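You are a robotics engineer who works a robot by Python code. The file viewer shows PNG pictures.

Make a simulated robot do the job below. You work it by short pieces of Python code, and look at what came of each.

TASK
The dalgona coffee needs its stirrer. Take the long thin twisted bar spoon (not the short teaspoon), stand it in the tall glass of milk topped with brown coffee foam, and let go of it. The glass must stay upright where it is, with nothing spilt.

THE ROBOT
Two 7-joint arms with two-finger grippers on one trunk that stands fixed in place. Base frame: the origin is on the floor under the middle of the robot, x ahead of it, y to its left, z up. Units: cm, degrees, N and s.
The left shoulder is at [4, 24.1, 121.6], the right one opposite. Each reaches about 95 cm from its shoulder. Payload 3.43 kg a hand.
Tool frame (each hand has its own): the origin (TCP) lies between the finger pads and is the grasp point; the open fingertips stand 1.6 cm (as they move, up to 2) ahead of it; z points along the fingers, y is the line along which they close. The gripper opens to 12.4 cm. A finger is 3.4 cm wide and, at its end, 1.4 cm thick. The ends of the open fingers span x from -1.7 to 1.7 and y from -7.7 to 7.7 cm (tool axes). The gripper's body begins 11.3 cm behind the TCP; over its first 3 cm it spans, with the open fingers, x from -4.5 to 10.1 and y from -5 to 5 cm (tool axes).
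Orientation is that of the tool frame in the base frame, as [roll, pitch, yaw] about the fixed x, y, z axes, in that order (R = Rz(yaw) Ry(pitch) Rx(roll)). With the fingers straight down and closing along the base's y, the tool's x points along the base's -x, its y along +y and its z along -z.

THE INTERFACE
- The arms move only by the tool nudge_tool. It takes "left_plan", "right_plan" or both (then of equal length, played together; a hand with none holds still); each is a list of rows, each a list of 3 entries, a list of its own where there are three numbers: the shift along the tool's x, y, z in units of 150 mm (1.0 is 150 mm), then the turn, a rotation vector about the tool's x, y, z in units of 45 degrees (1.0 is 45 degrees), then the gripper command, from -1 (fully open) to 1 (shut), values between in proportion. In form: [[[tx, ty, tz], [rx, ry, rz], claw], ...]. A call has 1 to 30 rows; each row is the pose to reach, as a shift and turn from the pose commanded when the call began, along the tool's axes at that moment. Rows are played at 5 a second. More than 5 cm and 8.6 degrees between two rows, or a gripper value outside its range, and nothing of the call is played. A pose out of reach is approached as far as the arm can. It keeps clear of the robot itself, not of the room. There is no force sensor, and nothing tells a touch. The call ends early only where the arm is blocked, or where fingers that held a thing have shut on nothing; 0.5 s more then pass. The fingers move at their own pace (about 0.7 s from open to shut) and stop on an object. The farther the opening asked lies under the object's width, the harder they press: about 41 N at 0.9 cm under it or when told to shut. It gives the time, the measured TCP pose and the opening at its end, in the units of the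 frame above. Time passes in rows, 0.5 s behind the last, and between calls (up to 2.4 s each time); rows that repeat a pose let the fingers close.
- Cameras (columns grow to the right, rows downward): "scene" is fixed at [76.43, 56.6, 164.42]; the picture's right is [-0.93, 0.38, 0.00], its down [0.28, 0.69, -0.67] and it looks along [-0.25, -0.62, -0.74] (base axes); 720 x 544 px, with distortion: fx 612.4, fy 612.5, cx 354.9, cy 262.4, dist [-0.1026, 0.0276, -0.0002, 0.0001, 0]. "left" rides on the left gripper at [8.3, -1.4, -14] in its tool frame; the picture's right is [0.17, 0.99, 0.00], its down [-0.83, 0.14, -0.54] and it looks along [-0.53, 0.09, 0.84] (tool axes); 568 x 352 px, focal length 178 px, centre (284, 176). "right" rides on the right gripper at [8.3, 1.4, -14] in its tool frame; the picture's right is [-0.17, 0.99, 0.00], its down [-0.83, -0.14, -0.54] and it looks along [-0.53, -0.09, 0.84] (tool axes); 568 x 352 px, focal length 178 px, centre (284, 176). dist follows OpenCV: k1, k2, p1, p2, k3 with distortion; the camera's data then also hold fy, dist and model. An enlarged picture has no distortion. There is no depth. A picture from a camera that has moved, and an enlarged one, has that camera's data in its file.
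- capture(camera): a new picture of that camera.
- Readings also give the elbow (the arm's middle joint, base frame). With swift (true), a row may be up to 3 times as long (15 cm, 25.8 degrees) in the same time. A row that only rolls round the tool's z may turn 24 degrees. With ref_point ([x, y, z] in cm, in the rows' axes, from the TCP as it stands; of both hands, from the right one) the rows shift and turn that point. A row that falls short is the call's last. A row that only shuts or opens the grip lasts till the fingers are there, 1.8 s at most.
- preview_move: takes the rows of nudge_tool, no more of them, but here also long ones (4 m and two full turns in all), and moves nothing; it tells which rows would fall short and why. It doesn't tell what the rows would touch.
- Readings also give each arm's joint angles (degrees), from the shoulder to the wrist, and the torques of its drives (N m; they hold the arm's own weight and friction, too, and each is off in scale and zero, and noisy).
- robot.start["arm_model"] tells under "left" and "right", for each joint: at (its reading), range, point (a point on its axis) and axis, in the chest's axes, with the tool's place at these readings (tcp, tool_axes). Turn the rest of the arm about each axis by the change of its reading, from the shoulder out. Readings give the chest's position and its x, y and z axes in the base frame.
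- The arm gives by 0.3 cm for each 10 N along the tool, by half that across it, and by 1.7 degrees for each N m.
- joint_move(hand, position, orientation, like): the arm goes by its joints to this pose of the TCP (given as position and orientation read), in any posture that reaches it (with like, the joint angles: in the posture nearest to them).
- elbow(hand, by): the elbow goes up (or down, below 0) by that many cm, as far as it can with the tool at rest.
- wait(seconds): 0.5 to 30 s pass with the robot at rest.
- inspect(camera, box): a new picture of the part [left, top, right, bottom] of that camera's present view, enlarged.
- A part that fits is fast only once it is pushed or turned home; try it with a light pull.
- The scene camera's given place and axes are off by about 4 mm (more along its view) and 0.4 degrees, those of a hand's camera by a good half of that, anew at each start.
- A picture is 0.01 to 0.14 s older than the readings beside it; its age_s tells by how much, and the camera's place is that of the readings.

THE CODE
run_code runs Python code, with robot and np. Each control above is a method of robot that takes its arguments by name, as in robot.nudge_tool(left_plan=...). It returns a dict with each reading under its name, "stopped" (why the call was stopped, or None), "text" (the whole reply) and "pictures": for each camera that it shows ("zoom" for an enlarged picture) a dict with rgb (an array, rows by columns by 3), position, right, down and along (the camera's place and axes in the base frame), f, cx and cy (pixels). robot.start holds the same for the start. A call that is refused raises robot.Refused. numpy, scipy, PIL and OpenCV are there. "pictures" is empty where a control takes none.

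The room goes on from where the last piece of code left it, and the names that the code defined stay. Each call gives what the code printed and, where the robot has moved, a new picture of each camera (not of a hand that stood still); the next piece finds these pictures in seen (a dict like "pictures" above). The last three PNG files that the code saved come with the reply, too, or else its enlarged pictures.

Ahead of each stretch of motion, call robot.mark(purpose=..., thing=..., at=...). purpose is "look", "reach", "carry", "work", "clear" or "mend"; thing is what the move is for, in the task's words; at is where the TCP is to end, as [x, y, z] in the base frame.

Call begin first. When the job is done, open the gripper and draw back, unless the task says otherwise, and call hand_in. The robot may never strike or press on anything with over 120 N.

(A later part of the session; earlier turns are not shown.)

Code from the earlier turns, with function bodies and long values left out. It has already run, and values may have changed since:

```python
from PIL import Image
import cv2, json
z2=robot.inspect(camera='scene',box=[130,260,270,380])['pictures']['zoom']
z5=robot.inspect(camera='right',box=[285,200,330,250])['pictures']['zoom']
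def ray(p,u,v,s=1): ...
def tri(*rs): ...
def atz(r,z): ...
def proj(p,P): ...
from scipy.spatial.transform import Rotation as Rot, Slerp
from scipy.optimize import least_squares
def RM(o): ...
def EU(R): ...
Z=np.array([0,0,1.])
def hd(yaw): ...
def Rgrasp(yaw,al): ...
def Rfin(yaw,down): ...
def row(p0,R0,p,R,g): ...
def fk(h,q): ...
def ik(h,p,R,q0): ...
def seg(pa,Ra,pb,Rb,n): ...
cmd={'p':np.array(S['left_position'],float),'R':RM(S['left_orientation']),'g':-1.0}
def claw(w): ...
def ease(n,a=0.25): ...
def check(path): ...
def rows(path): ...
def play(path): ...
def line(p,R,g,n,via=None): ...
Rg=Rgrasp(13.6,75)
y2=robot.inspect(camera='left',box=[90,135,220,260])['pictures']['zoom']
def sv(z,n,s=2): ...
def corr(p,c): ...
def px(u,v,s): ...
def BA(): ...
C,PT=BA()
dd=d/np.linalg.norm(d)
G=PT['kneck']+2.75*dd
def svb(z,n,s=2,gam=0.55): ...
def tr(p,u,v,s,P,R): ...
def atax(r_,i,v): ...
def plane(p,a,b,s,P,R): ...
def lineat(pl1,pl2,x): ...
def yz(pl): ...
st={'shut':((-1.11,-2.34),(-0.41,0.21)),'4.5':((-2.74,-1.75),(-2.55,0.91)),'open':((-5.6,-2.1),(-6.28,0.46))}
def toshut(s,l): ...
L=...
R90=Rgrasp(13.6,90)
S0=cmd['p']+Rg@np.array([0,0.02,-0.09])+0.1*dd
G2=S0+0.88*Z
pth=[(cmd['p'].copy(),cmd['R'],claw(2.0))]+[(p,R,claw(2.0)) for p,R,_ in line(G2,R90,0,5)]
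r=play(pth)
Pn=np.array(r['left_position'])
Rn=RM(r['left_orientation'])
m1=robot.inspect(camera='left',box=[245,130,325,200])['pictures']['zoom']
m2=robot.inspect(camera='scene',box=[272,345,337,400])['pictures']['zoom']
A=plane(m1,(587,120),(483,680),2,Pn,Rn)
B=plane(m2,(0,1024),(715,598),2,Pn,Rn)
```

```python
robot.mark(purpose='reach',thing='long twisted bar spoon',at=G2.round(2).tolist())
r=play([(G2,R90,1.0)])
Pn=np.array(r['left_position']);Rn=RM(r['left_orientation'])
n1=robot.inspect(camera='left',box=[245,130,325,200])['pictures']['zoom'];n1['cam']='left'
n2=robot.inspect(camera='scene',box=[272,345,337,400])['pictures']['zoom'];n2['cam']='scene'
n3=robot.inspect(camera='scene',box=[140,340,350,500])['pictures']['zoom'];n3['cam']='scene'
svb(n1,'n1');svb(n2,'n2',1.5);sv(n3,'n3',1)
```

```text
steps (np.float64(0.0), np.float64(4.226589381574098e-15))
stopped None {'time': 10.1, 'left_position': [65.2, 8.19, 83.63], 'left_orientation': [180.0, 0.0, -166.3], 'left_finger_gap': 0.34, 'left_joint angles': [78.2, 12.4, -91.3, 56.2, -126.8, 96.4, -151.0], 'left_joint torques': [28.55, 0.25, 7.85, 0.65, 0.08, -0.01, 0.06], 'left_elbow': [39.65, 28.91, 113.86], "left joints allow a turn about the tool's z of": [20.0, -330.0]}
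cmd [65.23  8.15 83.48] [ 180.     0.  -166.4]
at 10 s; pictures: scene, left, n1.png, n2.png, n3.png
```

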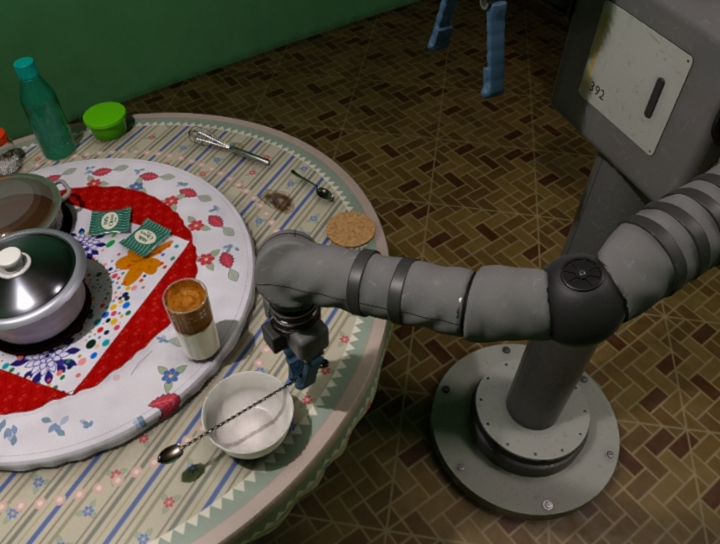

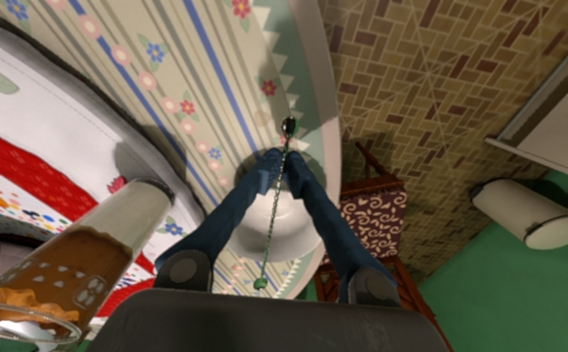

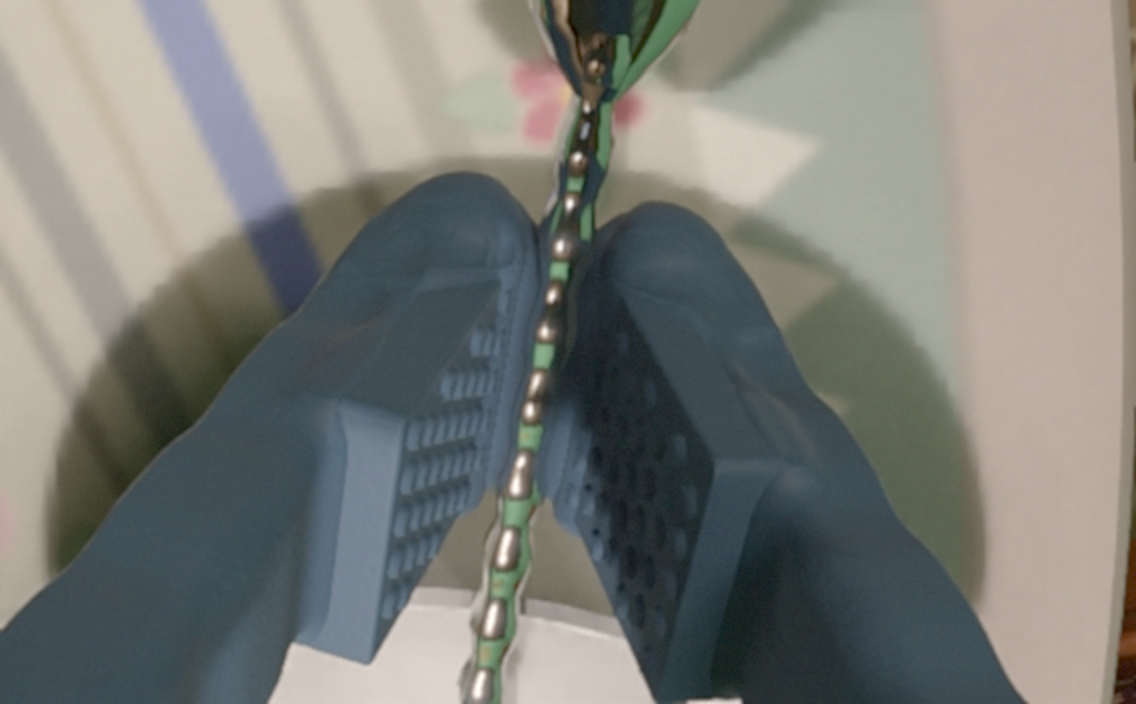

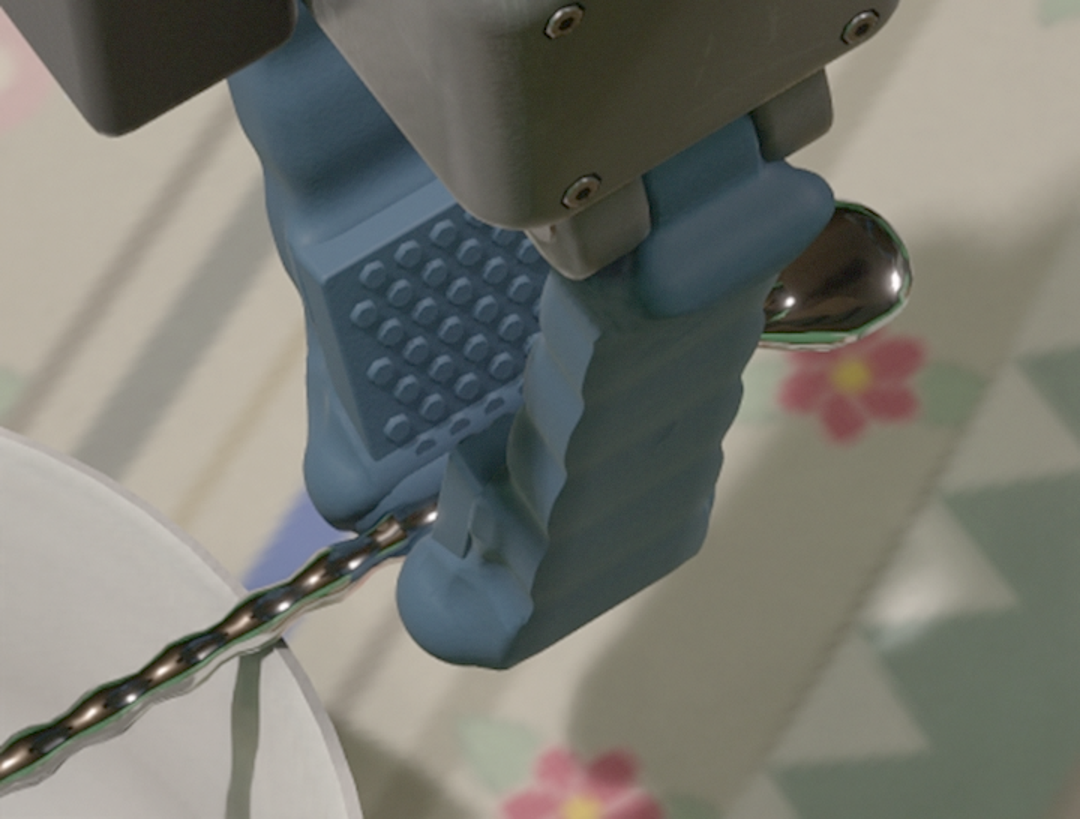

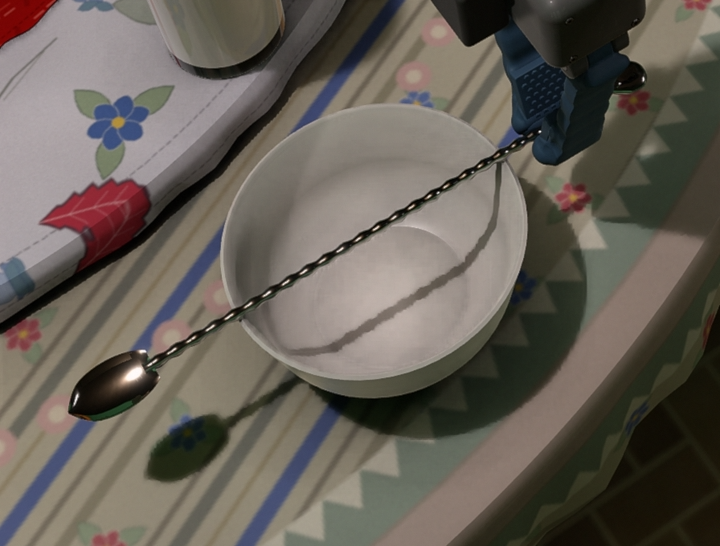

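```python
def circ(obs,x0,fixc=None):
    rs=[ray(corr(p,C),u,v,s) for p,s,pts in obs for u,v in pts]
    def f(x):
        c=x[:2] if fixc is None else fixc
        return [np.linalg.norm(atz(r_,x[2])[:2]-c)-x[3] for r_ in rs]
    o=least_squares(f,x0);return o.x.round(2),np.abs(o.fun).max().round(2)
rim=circ([(z2,1,[(195,178),(215,125),(270,92),(320,85),(370,102),(395,145),(380,192),(330,227),(270,239),(220,222)]),(z5,2,[(434,580),(470,520),(570,493),(660,515),(692,570),(660,625),(560,660),(470,635)]),(y2,2,[(276,530),(330,505),(450,518),(560,556),(622,605),(560,631),(420,614),(320,575)])],[78.5,-6,92.5,3.3])
base=circ([(z2,1,[(310,450),(350,465),(400,460),(440,430),(455,395)]),(z5,2,[(430,143),(470,113),(520,105),(570,114),(600,138)]),(y2,2,[(650,72),(700,63),(760,80),(810,115),(830,150)])],[78.5,-6,78.5,3])
milk=circ([(z2,1,[(305,435),(350,451),(400,443),(435,415),(450,385)]),(z5,2,[(430,165),(470,137),(520,128),(570,137),(600,158)]),(y2,2,[(645,87),(690,84),(750,103),(795,135),(818,170)])],[78.5,-6,79.5,3])
print(rim,base,milk)
TIP=Rn.T@(PT['tip']-Pn);print('tip in tool',TIP)
GC=np.r_[rim[0][:2],0];ZR=rim[0][2]
YW=-52;Rf=Rfin(YW,0)
PA=GC+[0,0,ZR+3.5]-Rf@TIP;print(PA)
def sm(t): t=np.clip(t,0,1);return t*t*(3-2*t)
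def carry(p_a,R_a,n):
    sl=Slerp([0,1],Rot.from_matrix([R_a,Rf]));out=[]
    for t in np.clip(ease(n,0.2),0,1):
        c1=p_a+[0,0,16];c2=PA+[-6,6,0]
        p=(1-t)**3*p_a+3*t*(1-t)**2*c1+3*t*t*(1-t)*c2+t**3*PA
        out.append((p,sl(t).as_matrix(),1.0))
    return out
pl=G2+[0,0,4]
cp=carry(pl,R90,26)
q=np.array(r['left_joint angles'])
for p,R,_ in cp[::2]+cp[-1:]:
    q,e=ik('left',p,R,q);print(p.round(1),'tip',(p+R@TIP).round(1),q.round(0),round(e,2),fk('left',q)[2][5].round(0))
print(robot.preview_move(left_plan=rows([(pl,R90,1.0)]+cp))['text'])
```

```text
(array([78.48, -5.52, 92.7 ,  3.27]), np.float64(0.16)) (array([78.43, -5.44, 78.55,  2.95]), np.float64(0.05)) (array([78.44, -5.49, 79.52,  2.97]), np.float64(0.05))
tip in tool [-24.11117285  -0.04520355   0.97371613]
[ 77.84489961  -4.7805313  120.31117285]
[65.2  8.1 87.7] tip [88.6 13.9 86.6] [  82.   14.  -91.   59. -126.  100. -151.] 0.0 [ 65.   8. 112.]
[65.3  8.1 89.5] tip [88.3 15.1 87.5] [  82.   15.  -88.   59. -124.  101. -150.] 0.0 [ 66.  10. 114.]
[65.5  7.9 93. ] tip [87.5 17.  89. ] [  83.   18.  -83.   59. -119.  102. -148.] 0.0 [ 67.  13. 117.]
[66.1  7.3 97.6] tip [86.2 18.6 90.7] [  83.   20.  -77.   58. -114.  103. -143.] 0.0 [ 68.  16. 120.]
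[ 66.9   6.4 102. ] tip [84.8 19.1 92. ] [  82.   21.  -70.   57. -110.  102. -136.] 0.0 [ 68.  19. 123.]
[ 68.    5.3 106.1] tip [83.4 18.5 93.1] [  81.   22.  -63.   57. -106.   99. -128.] 0.01 [ 68.  21. 125.]
[ 69.3   3.9 109.9] tip [81.9 16.9 93.9] [  78.   22.  -56.   58. -103.   94. -117.] 0.01 [ 68.  23. 126.]
[ 70.8   2.4 113.2] tip [80.6 14.1 94.6] [  75.   22.  -49.   61. -101.   87. -105.] 0.01 [ 67.  23. 126.]
[ 72.3   0.8 116. ] tip [79.5 10.5 95.1] [  72.   20.  -43.   64. -101.   78.  -91.] 0.01 [ 66.  23. 125.]
[ 74.   -0.9 118.2] tip [78.7  6.1 95.6] [  68.   18.  -38.   68. -103.   67.  -77.] 0.01 [ 65.  21. 124.]
[ 75.8  -2.7 119.7] tip [78.3  1.  96. ] [  63.   14.  -34.   71. -108.   57.  -62.] 0.01 [ 64.  19. 123.]
[ 77.1  -4.  120.2] tip [78.3 -3.1 96.1] [  60.   11.  -31.   73. -115.   49.  -49.] 0.01 [ 63.  16. 121.]
[ 77.8  -4.7 120.3] tip [78.5 -5.3 96.2] [  58.    9.  -30.   74. -119.   45.  -43.] 0.01 [ 63.  15. 120.]
[ 77.8  -4.8 120.3] tip [78.5 -5.5 96.2] [  58.    8.  -30.   74. -120.   44.  -42.] 0.0 [ 63.  15. 120.]
every row is in reach
at 10 s; pictures: scene
```

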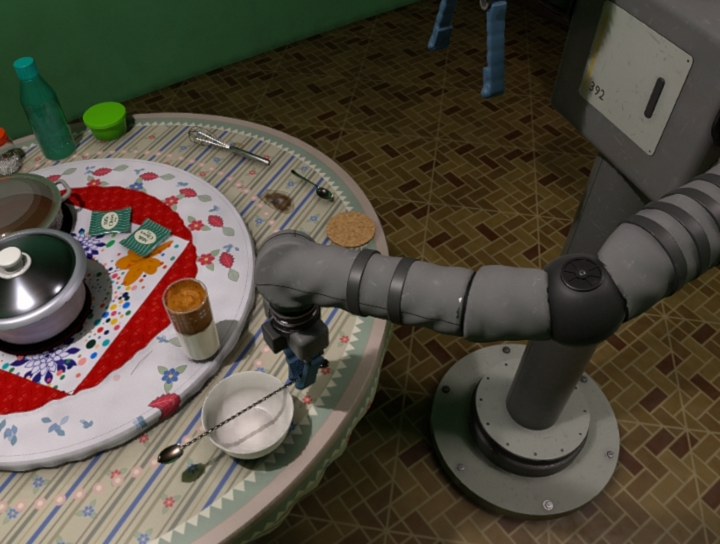

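```python
robot.mark(purpose='carry',thing='long twisted bar spoon',at=PA.round(2).tolist())
ref=robot.inspect(camera='left',box=[215,105,335,300])['pictures']['zoom'];ref['cam']='left'
r=play(line(pl,R90,1.0,5))
l1=robot.inspect(camera='left',box=[215,105,335,300])['pictures']['zoom'];l1['cam']='left'
Image.fromarray(np.hstack([ref['rgb'][:,170:400],l1['rgb'][:,170:400]])).resize((1150,880),Image.BICUBIC).save('cmp.png')
```

```text
steps (np.float64(1.0666666666666629), np.float64(1.5430210190035456e-15))
stopped None {'time': 11.5, 'left_position': [65.25, 8.22, 87.48], 'left_orientation': [180.0, 0.0, -166.3], 'left_finger_gap': 0.34, 'left_joint angles': [81.9, 13.6, -91.7, 58.9, -125.5, 99.7, -151.3], 'left_joint torques': [29.33, 0.6, 8.05, 1.4, 0.12, 0.18, 0.16], 'left_elbow': [40.26, 29.87, 116.2], "left joints allow a turn about the tool's z of": [20.0, -340.0]}
cmd [65.23  8.15 87.48] [ 180.     0.  -166.4]
at 12 s; pictures: scene, left, cmp.png
```

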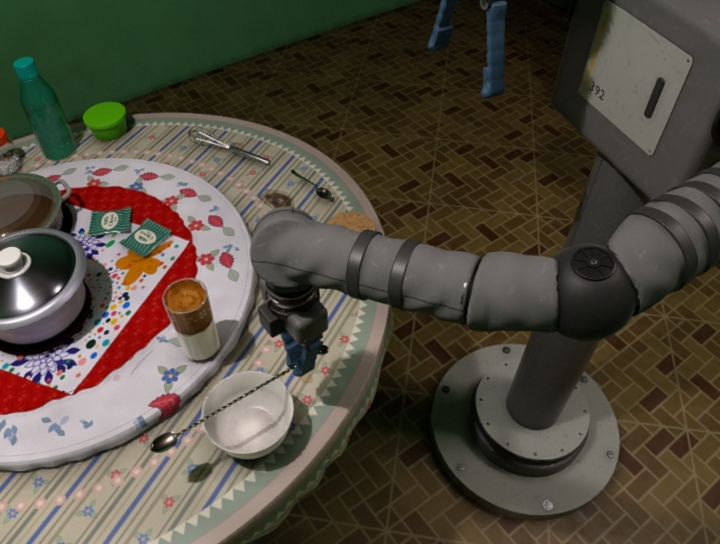

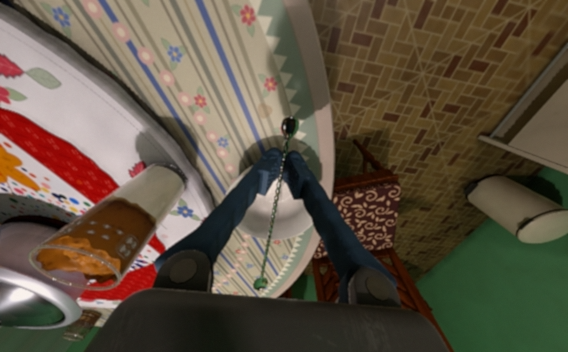

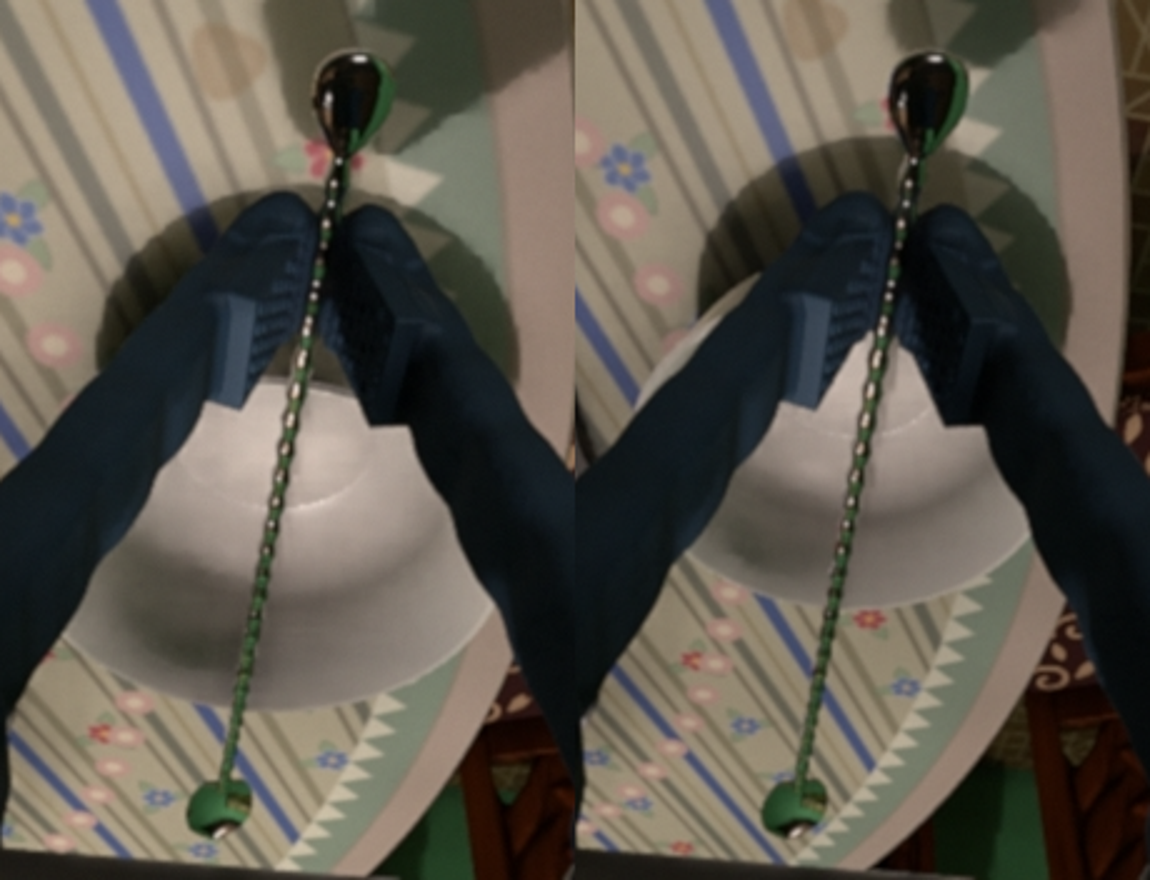

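```python
print(check(cp),robot.preview_move(left_plan=rows(cp))['text'])
robot.mark(purpose='carry',thing='long twisted bar spoon',at=PA.round(2).tolist())
r=play(cp)
Pa=np.array(r['left_position']);Ra=RM(r['left_orientation'])
a1=robot.inspect(camera='left',box=[225,235,305,300])['pictures']['zoom'];a1['cam']='left'
a2=robot.inspect(camera='scene',box=[120,220,260,340])['pictures']['zoom'];a2['cam']='scene'
a3=robot.inspect(camera='right',box=[275,205,345,275])['pictures']['zoom'];a3['cam']='right'
sv(a1,'a1');sv(a2,'a2',1);sv(a3,'a3')
```

```text
(np.float64(2.309692065548376), np.float64(6.4882250935910655)) every row is in reach
steps (np.float64(2.309692065548376), np.float64(6.4882250935910655))
stopped None {'time': 17.1, 'left_position': [77.67, -4.75, 120.43], 'left_orientation': [-113.7, -89.7, -118.4], 'left_finger_gap': 0.34, 'left_joint angles': [58.4, 9.0, -30.1, 74.6, -119.7, 44.2, -41.3], 'left_joint torques': [27.37, -0.73, 6.0, 6.87, 0.27, -0.86, 0.07], 'left_elbow': [36.28, 28.24, 104.86], "left joints allow a turn about the tool's z of": [140.0, -190.0]}
code21:4: UserWarning: Gimbal lock detected. Setting third angle to zero since it is not possible to uniquely determine all angles.
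  r=play(cp)
cmd [ 77.84  -4.78 120.31] [128. -90.   0.]
at 17 s; pictures: scene, left, a1.png, a2.png, a3.png
```

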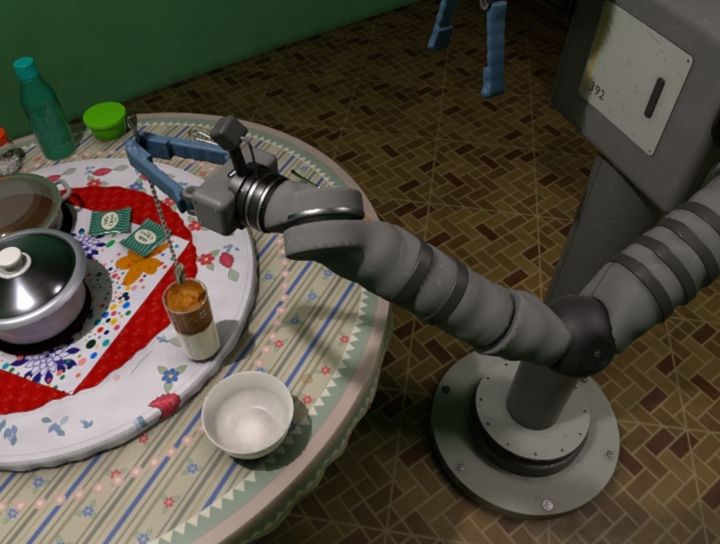

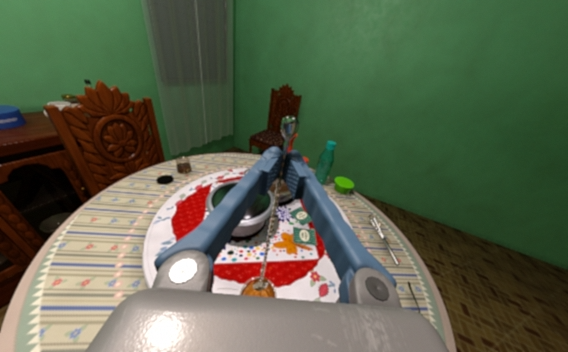

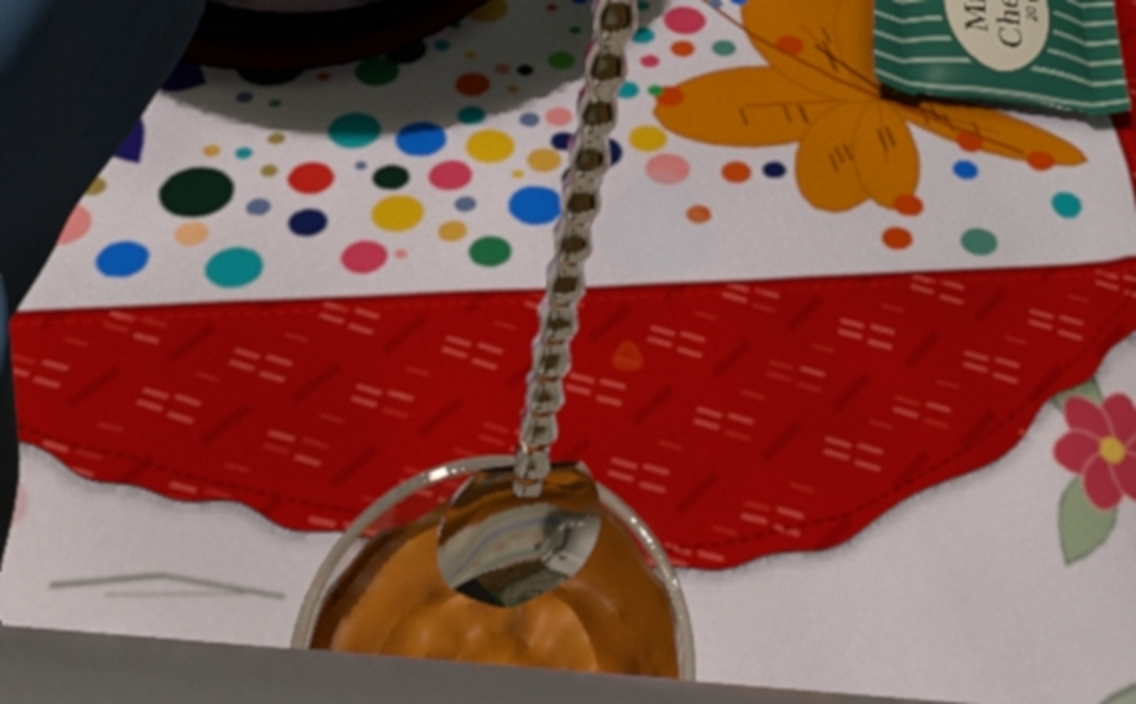

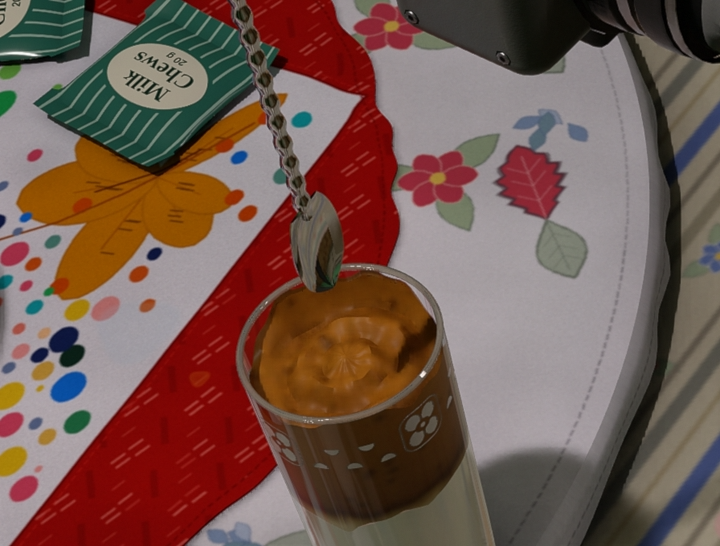

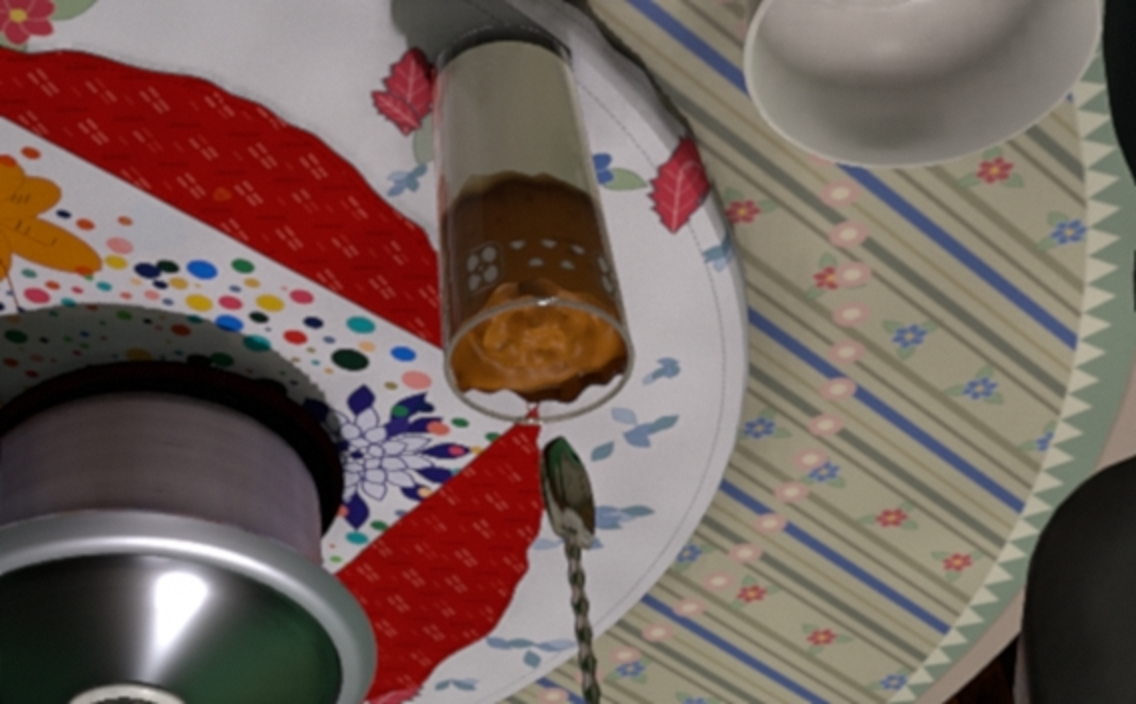

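```python
def T3(*o): return tri(*[ray(corr(p,C),u,v,s) for p,u,v,s in o])
tp=T3((a1,507,606,2),(a2,321,292,1),(a3,556,437,2));nk=T3((a1,531,470,2),(a2,303,203,1),(a3,573,543,2))
print(tp,nk,'pred',Pa+Ra@TIP,'cmd',cmd['p']+cmd['R']@TIP)
print('spot',T3((a1,628,357,2),(a2,199,379,1),(a3,221,195,2)),PT['spot'])
rim2=circ([(a2,1,[(239,357),(262,303),(315,273),(365,267),(415,285),(440,328),(424,374),(375,409),(315,421),(264,403)]),(a3,2,[(447,362),(475,319),(548,300),(610,318),(631,355),(608,394),(535,419),(473,402)]),(a1,2,[(300,640),(335,552),(400,492),(490,464),(620,510),(665,570),(686,660)])],[78.5,-6,92.5,3.3]);print(rim2)
TIPc=cmd['R'].T@(tp[0]-cmd['p']);print(TIPc)
```

```text
(array([78.43, -5.28, 95.68]), [0.16, 0.13, 0.07]) (array([78.22, -5.26, 99.82]), [0.06, 0.01, 0.07]) pred [78.36385638 -5.37952038 96.31732511] cmd [78.48 -5.52 96.2 ]
spot (array([ 84.45, -18.2 ,  78.49]), [0.11, 0.08, 0.04]) [ 84.38684485 -18.08710876  78.50293911]
(array([78.51, -5.59, 92.64,  3.29]), np.float64(0.15))
[-24.63117285  -0.15356176   0.75381048]
at 17 s; pictures: none, as the robot has not moved
```

```python
b2=robot.inspect(camera='scene',box=[155,252,205,292])['pictures']['zoom'];b2['cam']='scene'
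b3=robot.inspect(camera='right',box=[295,245,325,264])['pictures']['zoom'];b3['cam']='right'
b1=robot.inspect(camera='left',box=[245,272,277,293])['pictures']['zoom'];b1['cam']='left'
for z,n in((b1,'b1'),(b2,'b2'),(b3,'b3')):
    im=z['rgb'].copy()
    for P,c in((Pa+Ra@TIP,(0,255,0)),(tp[0],(0,255,255)),(nk[0],(255,0,255))):
        u=proj(corr(z,C),P);cv2.circle(im,(int(round(u[0])),int(round(u[1]))),3,c,-1)
    Image.fromarray(im).save(n+'.png')
```

```text
at 17 s; pictures: b1.png, b2.png, b3.png
```

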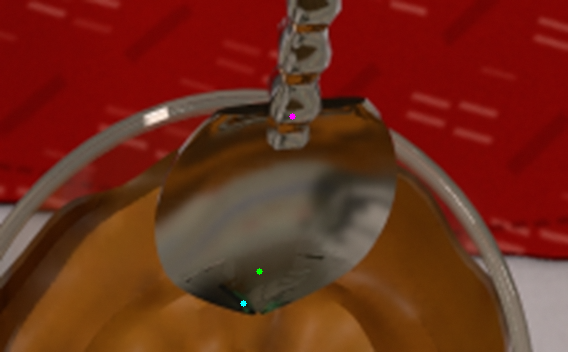

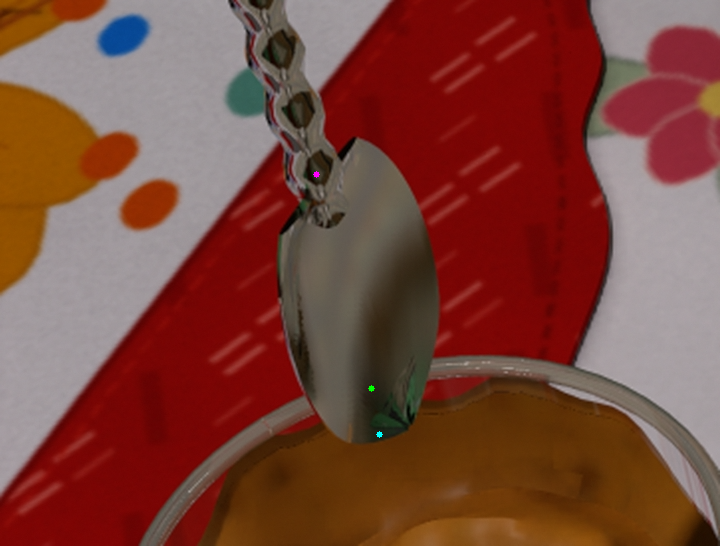

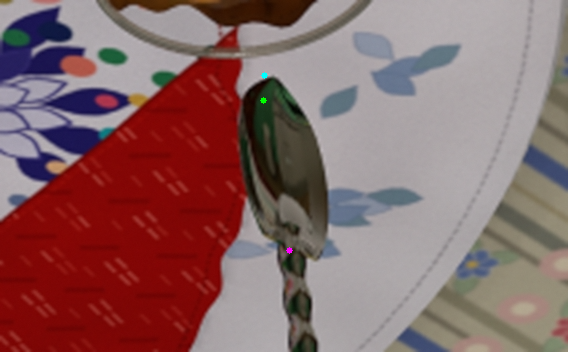

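```python
tp=T3((b1,254,314,1),(b2,412,425,1),(b3,275,77,1));print(tp,T3((b2,412,425,1),(b3,275,77,1)))
TIPc=cmd['R'].T@(tp[0]-cmd['p']);NKc=cmd['R'].T@(nk[0]-cmd['p']);GRc=cmd['R'].T@(Pa+Ra@[0,0,0.95]-cmd['p']);print(TIPc,NKc,GRc)
GC=np.array([78.48,-5.54,0]);hv=hd(YW);side=np.cross(Z,hv)
def stem_at(p,R,z):
    a=p+R@NKc;b=p+R@GRc;s=a+(b-a)*(z-a[2])/(b[2]-a[2]);return round((s-GC)@hv,2),round((s-GC)@side,2)
for be in(15,16,17,18,19):
    R=Rfin(YW,be);p=GC-2.1*hv+79.85*Z-R@TIPc;print(be,p.round(2),stem_at(p,R,92.7))
```

```text
(array([78.13, -5.09, 95.96]), [0.1, 0.08, 0.03]) (array([78.09, -5.05, 95.96]), [0.03, 0.03])
[-24.35117285  -0.03413422   0.41938999] [-2.04911729e+01 -3.92735448e-04  6.08761352e-01] [0.11682779 0.12067909 0.81825851]
15 [ 80.79  -8.55 103.48] (np.float64(1.64), np.float64(-0.09))
16 [ 81.04  -8.88 103.37] (np.float64(1.88), np.float64(-0.09))
17 [ 81.3   -9.2  103.26] (np.float64(2.13), np.float64(-0.09))
18 [ 81.55  -9.52 103.14] (np.float64(2.38), np.float64(-0.09))
19 [ 81.8   -9.84 103.01] (np.float64(2.63), np.float64(-0.09))
at 17 s; pictures: none, as the robot has not moved
```

```python
t0=cmd['p']+cmd['R']@TIPc;t1=GC-2.05*hv+79.8*Z
path=[]
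for t in np.clip(ease(18,0.3),0,1):
    R=Rfin(YW,18.3*t**1.3);tt=t0+(t1-t0)*np.array([t**1.3,t**1.3,t]);path.append((tt-R@TIPc,R,1.0))
pv=robot.preview_move(left_plan=rows(path))['text'];print(check(path),pv)
assert pv.startswith('every')
robot.mark(purpose='carry',thing='long twisted bar spoon',at=path[-1][0].round(2).tolist())
r=play(path)
c1=robot.inspect(camera='left',box=[205,105,345,305])['pictures']['zoom'];c1['cam']='left'
c2=robot.inspect(camera='scene',box=[130,260,270,380])['pictures']['zoom'];c2['cam']='scene'
c3=robot.inspect(camera='right',box=[275,205,345,275])['pictures']['zoom'];c3['cam']='right'
sv(c1,'c1');sv(c2,'c2',1);sv(c3,'c3')
```

```text
(np.float64(1.531373740932151), np.float64(1.7244929598038121)) every row is in reach
steps (np.float64(1.531373740932151), np.float64(1.7244929598038121))
stopped None {'time': 21.0, 'left_position': [81.45, -9.57, 103.19], 'left_orientation': [-179.9, -71.9, -52.1], 'left_finger_gap': 0.34, 'left_joint angles': [61.6, 1.6, -39.6, 50.2, -118.2, 44.1, -50.2], 'left_joint torques': [29.66, -2.07, 4.79, 7.46, 0.33, -0.59, 0.12], 'left_elbow': [37.68, 23.23, 106.29], "left joints allow a turn about the tool's z of": [120.0, -240.0]}
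cmd [ 81.65  -9.66 103.05] [180.  -71.7 -52. ]
at 21 s; pictures: scene, left, c1.png, c2.png, c3.png
```

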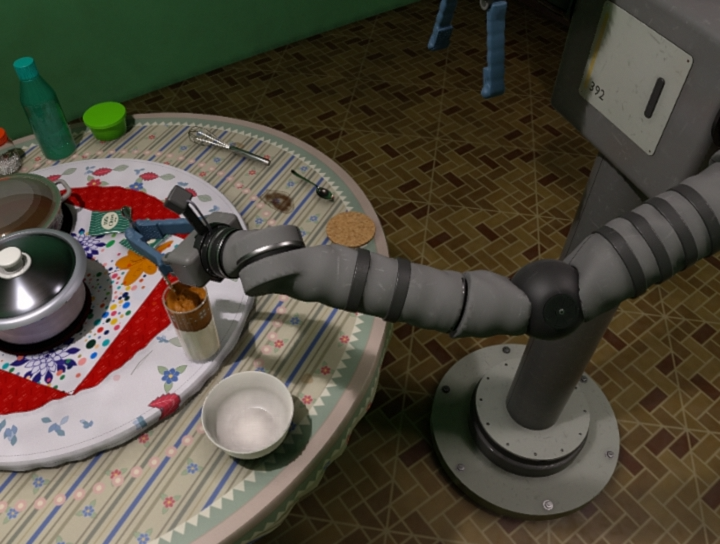

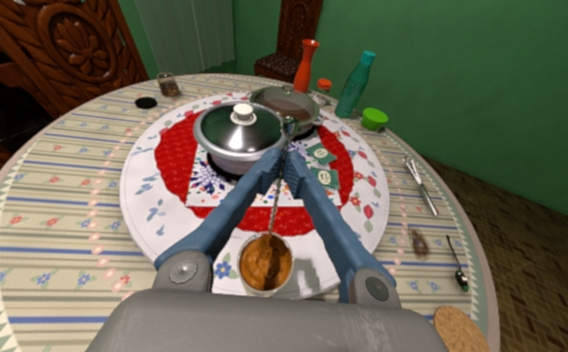

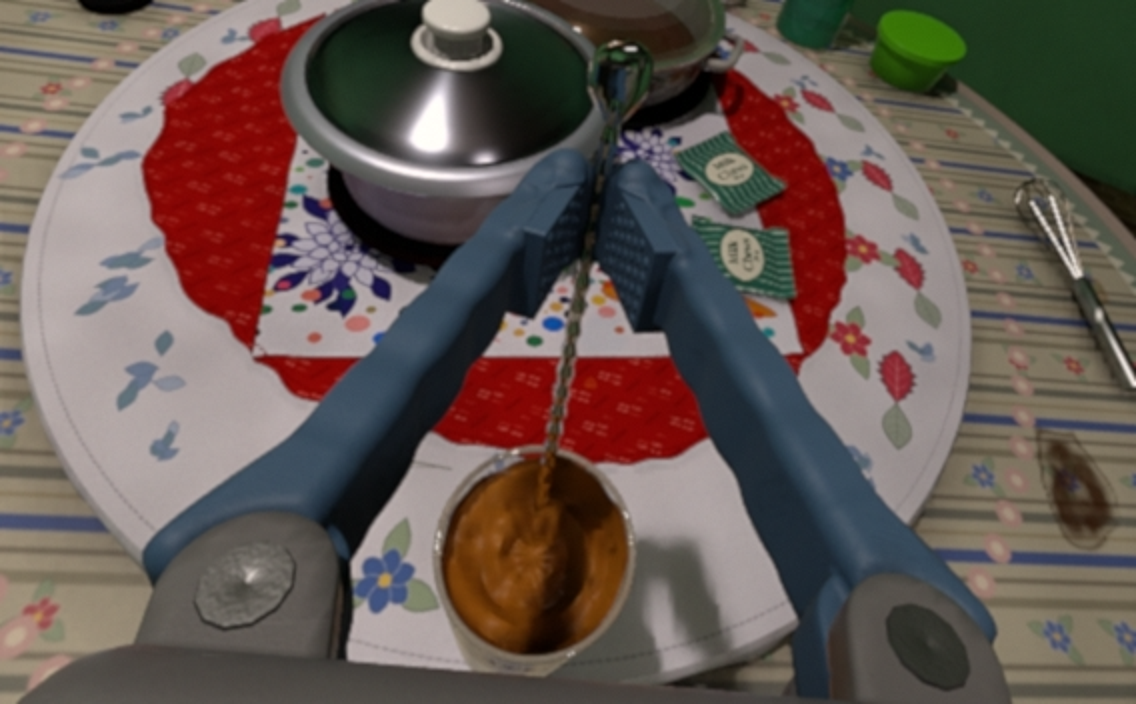

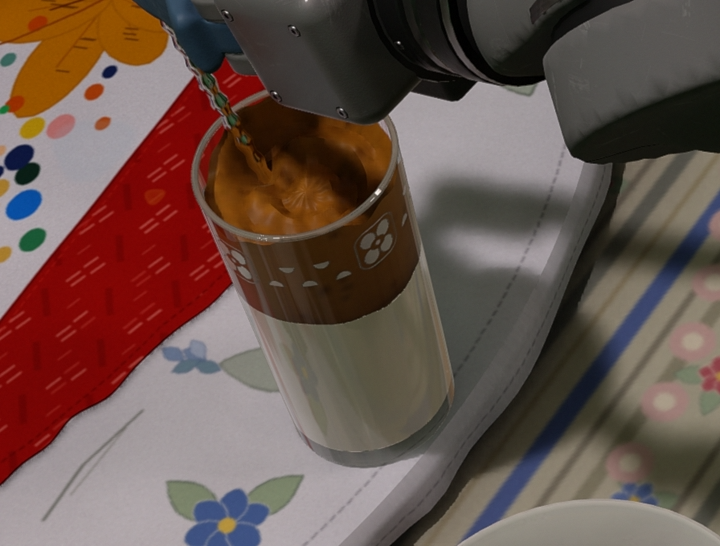

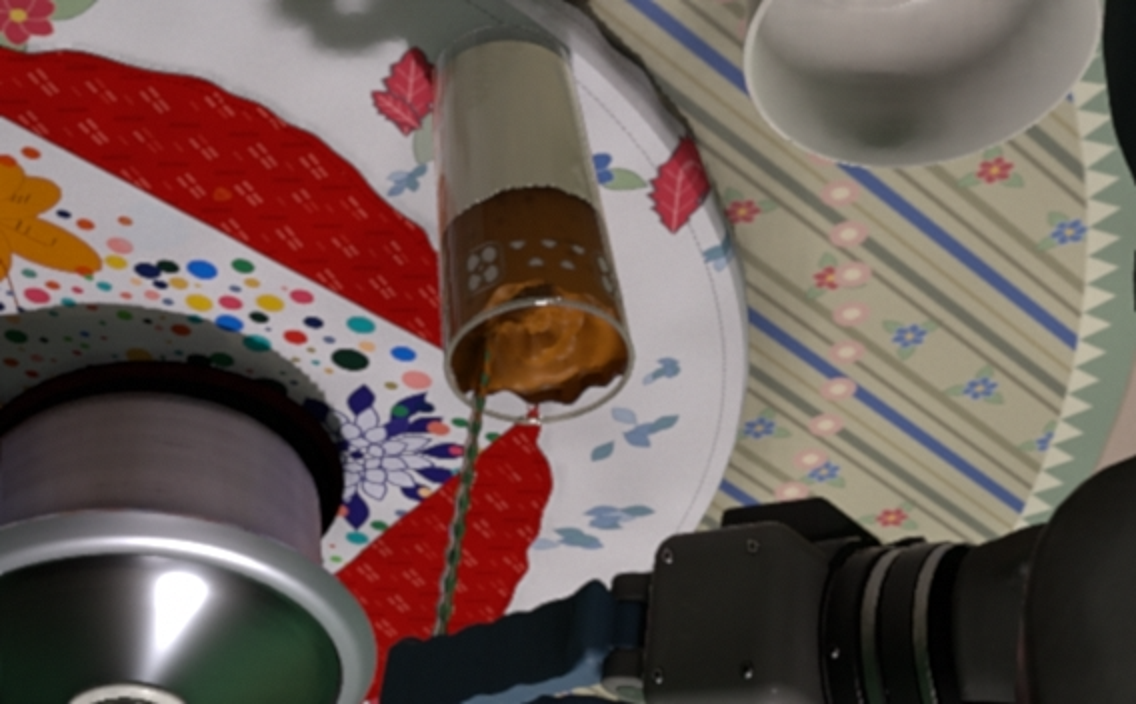

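```python
pb=cmd['p']-17*cmd['R'][:,2]+[0,0,2]
robot.mark(purpose='clear',thing='long twisted bar spoon',at=pb.round(2).tolist())
back=line(pb,cmd['R'],-1.0,9)
path=[(cmd['p'].copy(),cmd['R'],claw(4.5))]+[(p,R,float(np.interp(i+1,[0,9],[claw(4.5),-1]))) for i,(p,R,_) in enumerate(back)]
pv=robot.preview_move(left_plan=rows(path))['text'];print(pv)
assert pv.startswith('every')
r=play(path)
e1=robot.inspect(camera='scene',box=[70,190,320,380])['pictures']['zoom'];e1['cam']='scene'
e2=robot.inspect(camera='scene',box=[130,260,270,380])['pictures']['zoom'];e2['cam']='scene'
e3=robot.inspect(camera='left',box=[200,70,370,270])['pictures']['zoom'];e3['cam']='left'
sv(e1,'e1',1);sv(e2,'e2',1);sv(e3,'e3')
```

```text
every row is in reach
steps (np.float64(2.6266607633189047), np.float64(1.2066005675277026e-14))
stopped None {'time': 23.8, 'left_position': [71.57, 3.08, 110.42], 'left_orientation': [-179.2, -72.0, -52.9], 'left_finger_gap': 12.42, 'left_joint angles': [52.7, 25.2, -35.8, 91.2, -127.6, 58.5, -31.0], 'left_joint torques': [24.92, 2.32, 8.01, 5.18, 0.34, -0.69, -0.04], 'left_elbow': [32.57, 37.92, 102.88], "left joints allow a turn about the tool's z of": [160.0, -230.0]}
cmd [ 71.72   3.06 110.39] [-180.   -71.7  -52. ]
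at 24 s; pictures: scene, left, e1.png, e2.png, e3.png
```

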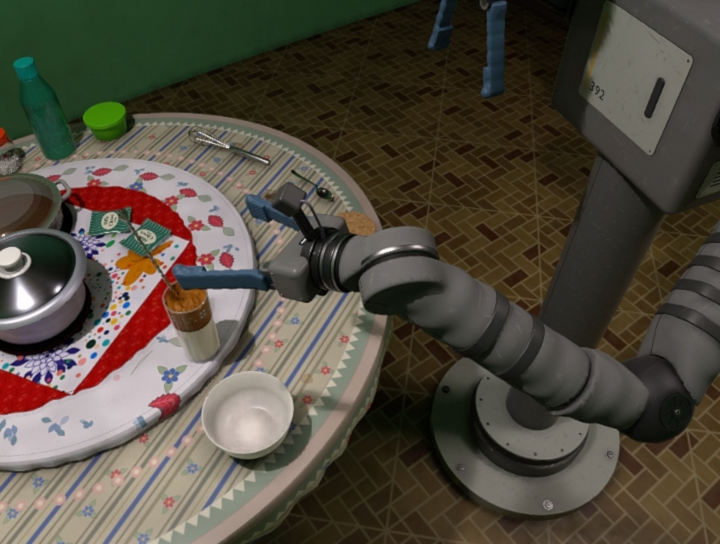

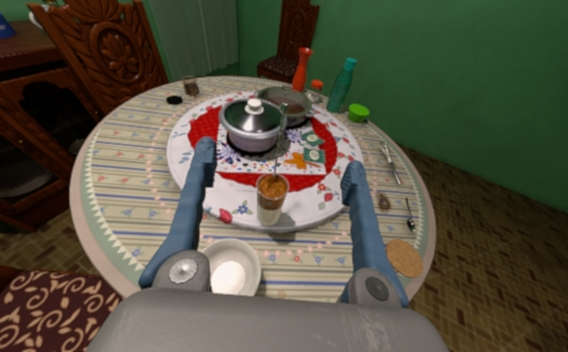

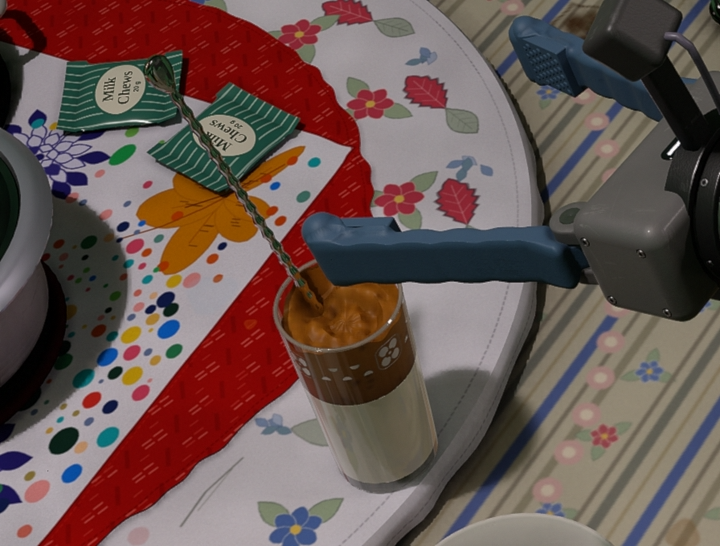

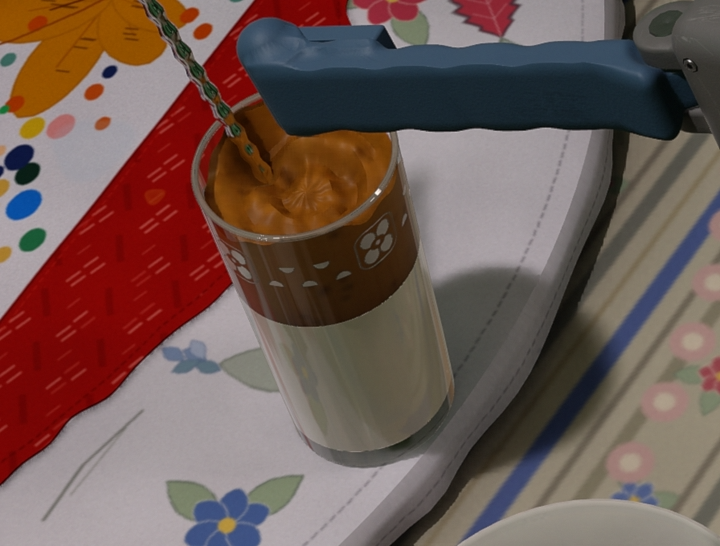

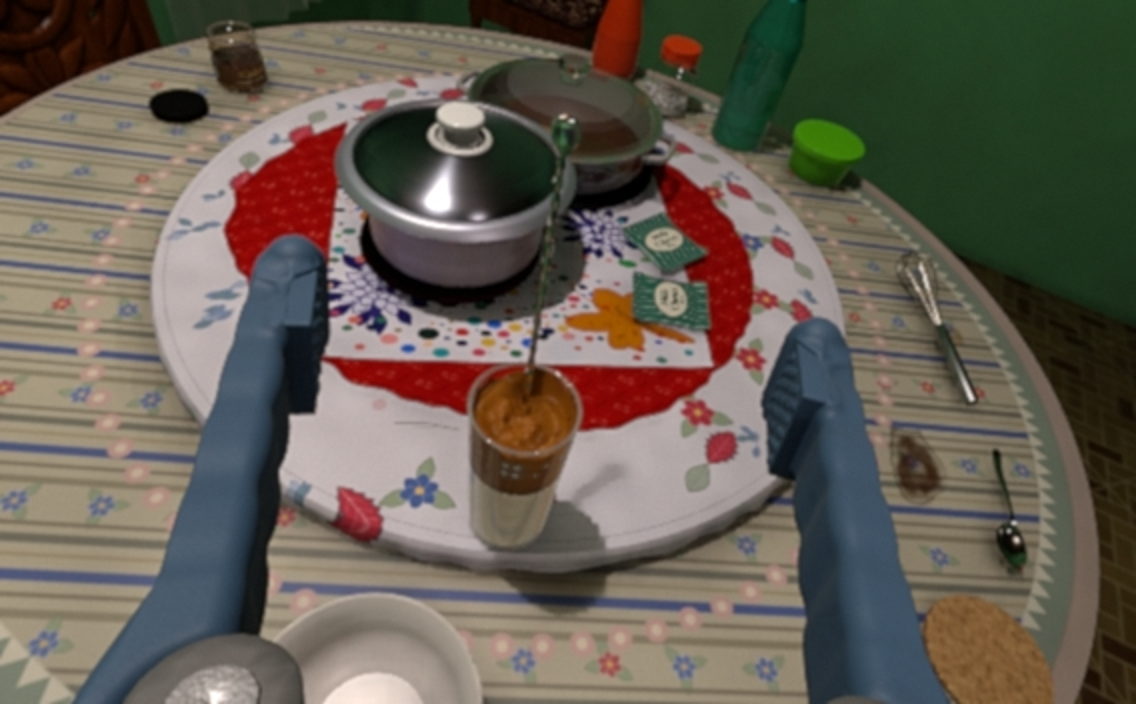

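```python
kn=T3((e1,158,70,1),(e3,566,131,2));print(kn)
rimpt=GC+2.9*hv+92.7*Z;u=(rimpt-kn[0]);u/=np.linalg.norm(u)
tip=kn[0]+28.4*u;print('tilt',np.degrees(np.arccos(-u[2])).round(1),'tip',tip.round(2),'off axis',np.linalg.norm((tip-GC)[:2]).round(2))
f1=robot.inspect(camera='scene',box=[70,190,320,380])['pictures']['zoom']
print(np.abs(cv2.GaussianBlur(f1['rgb'].astype(float),(0,0),1.5)-cv2.GaussianBlur(e1['rgb'].astype(float),(0,0),1.5)).max())
```

```text
(array([ 83.3 , -11.49, 106.21]), [0.09, 0.09])
tilt 19.4 tip [77.28 -4.22 79.42] off axis 1.78
1.7240620743882857
at 24 s; pictures: 072_zoom.png
```

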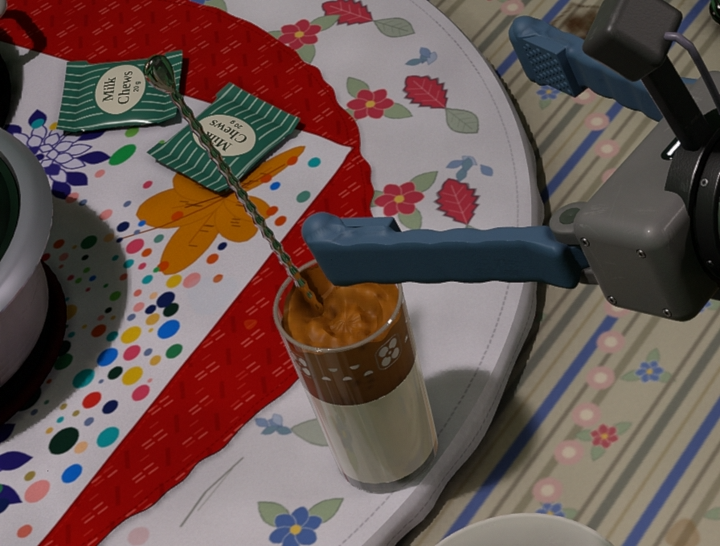

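Request:
hand_in()

```text
Handed in.
```

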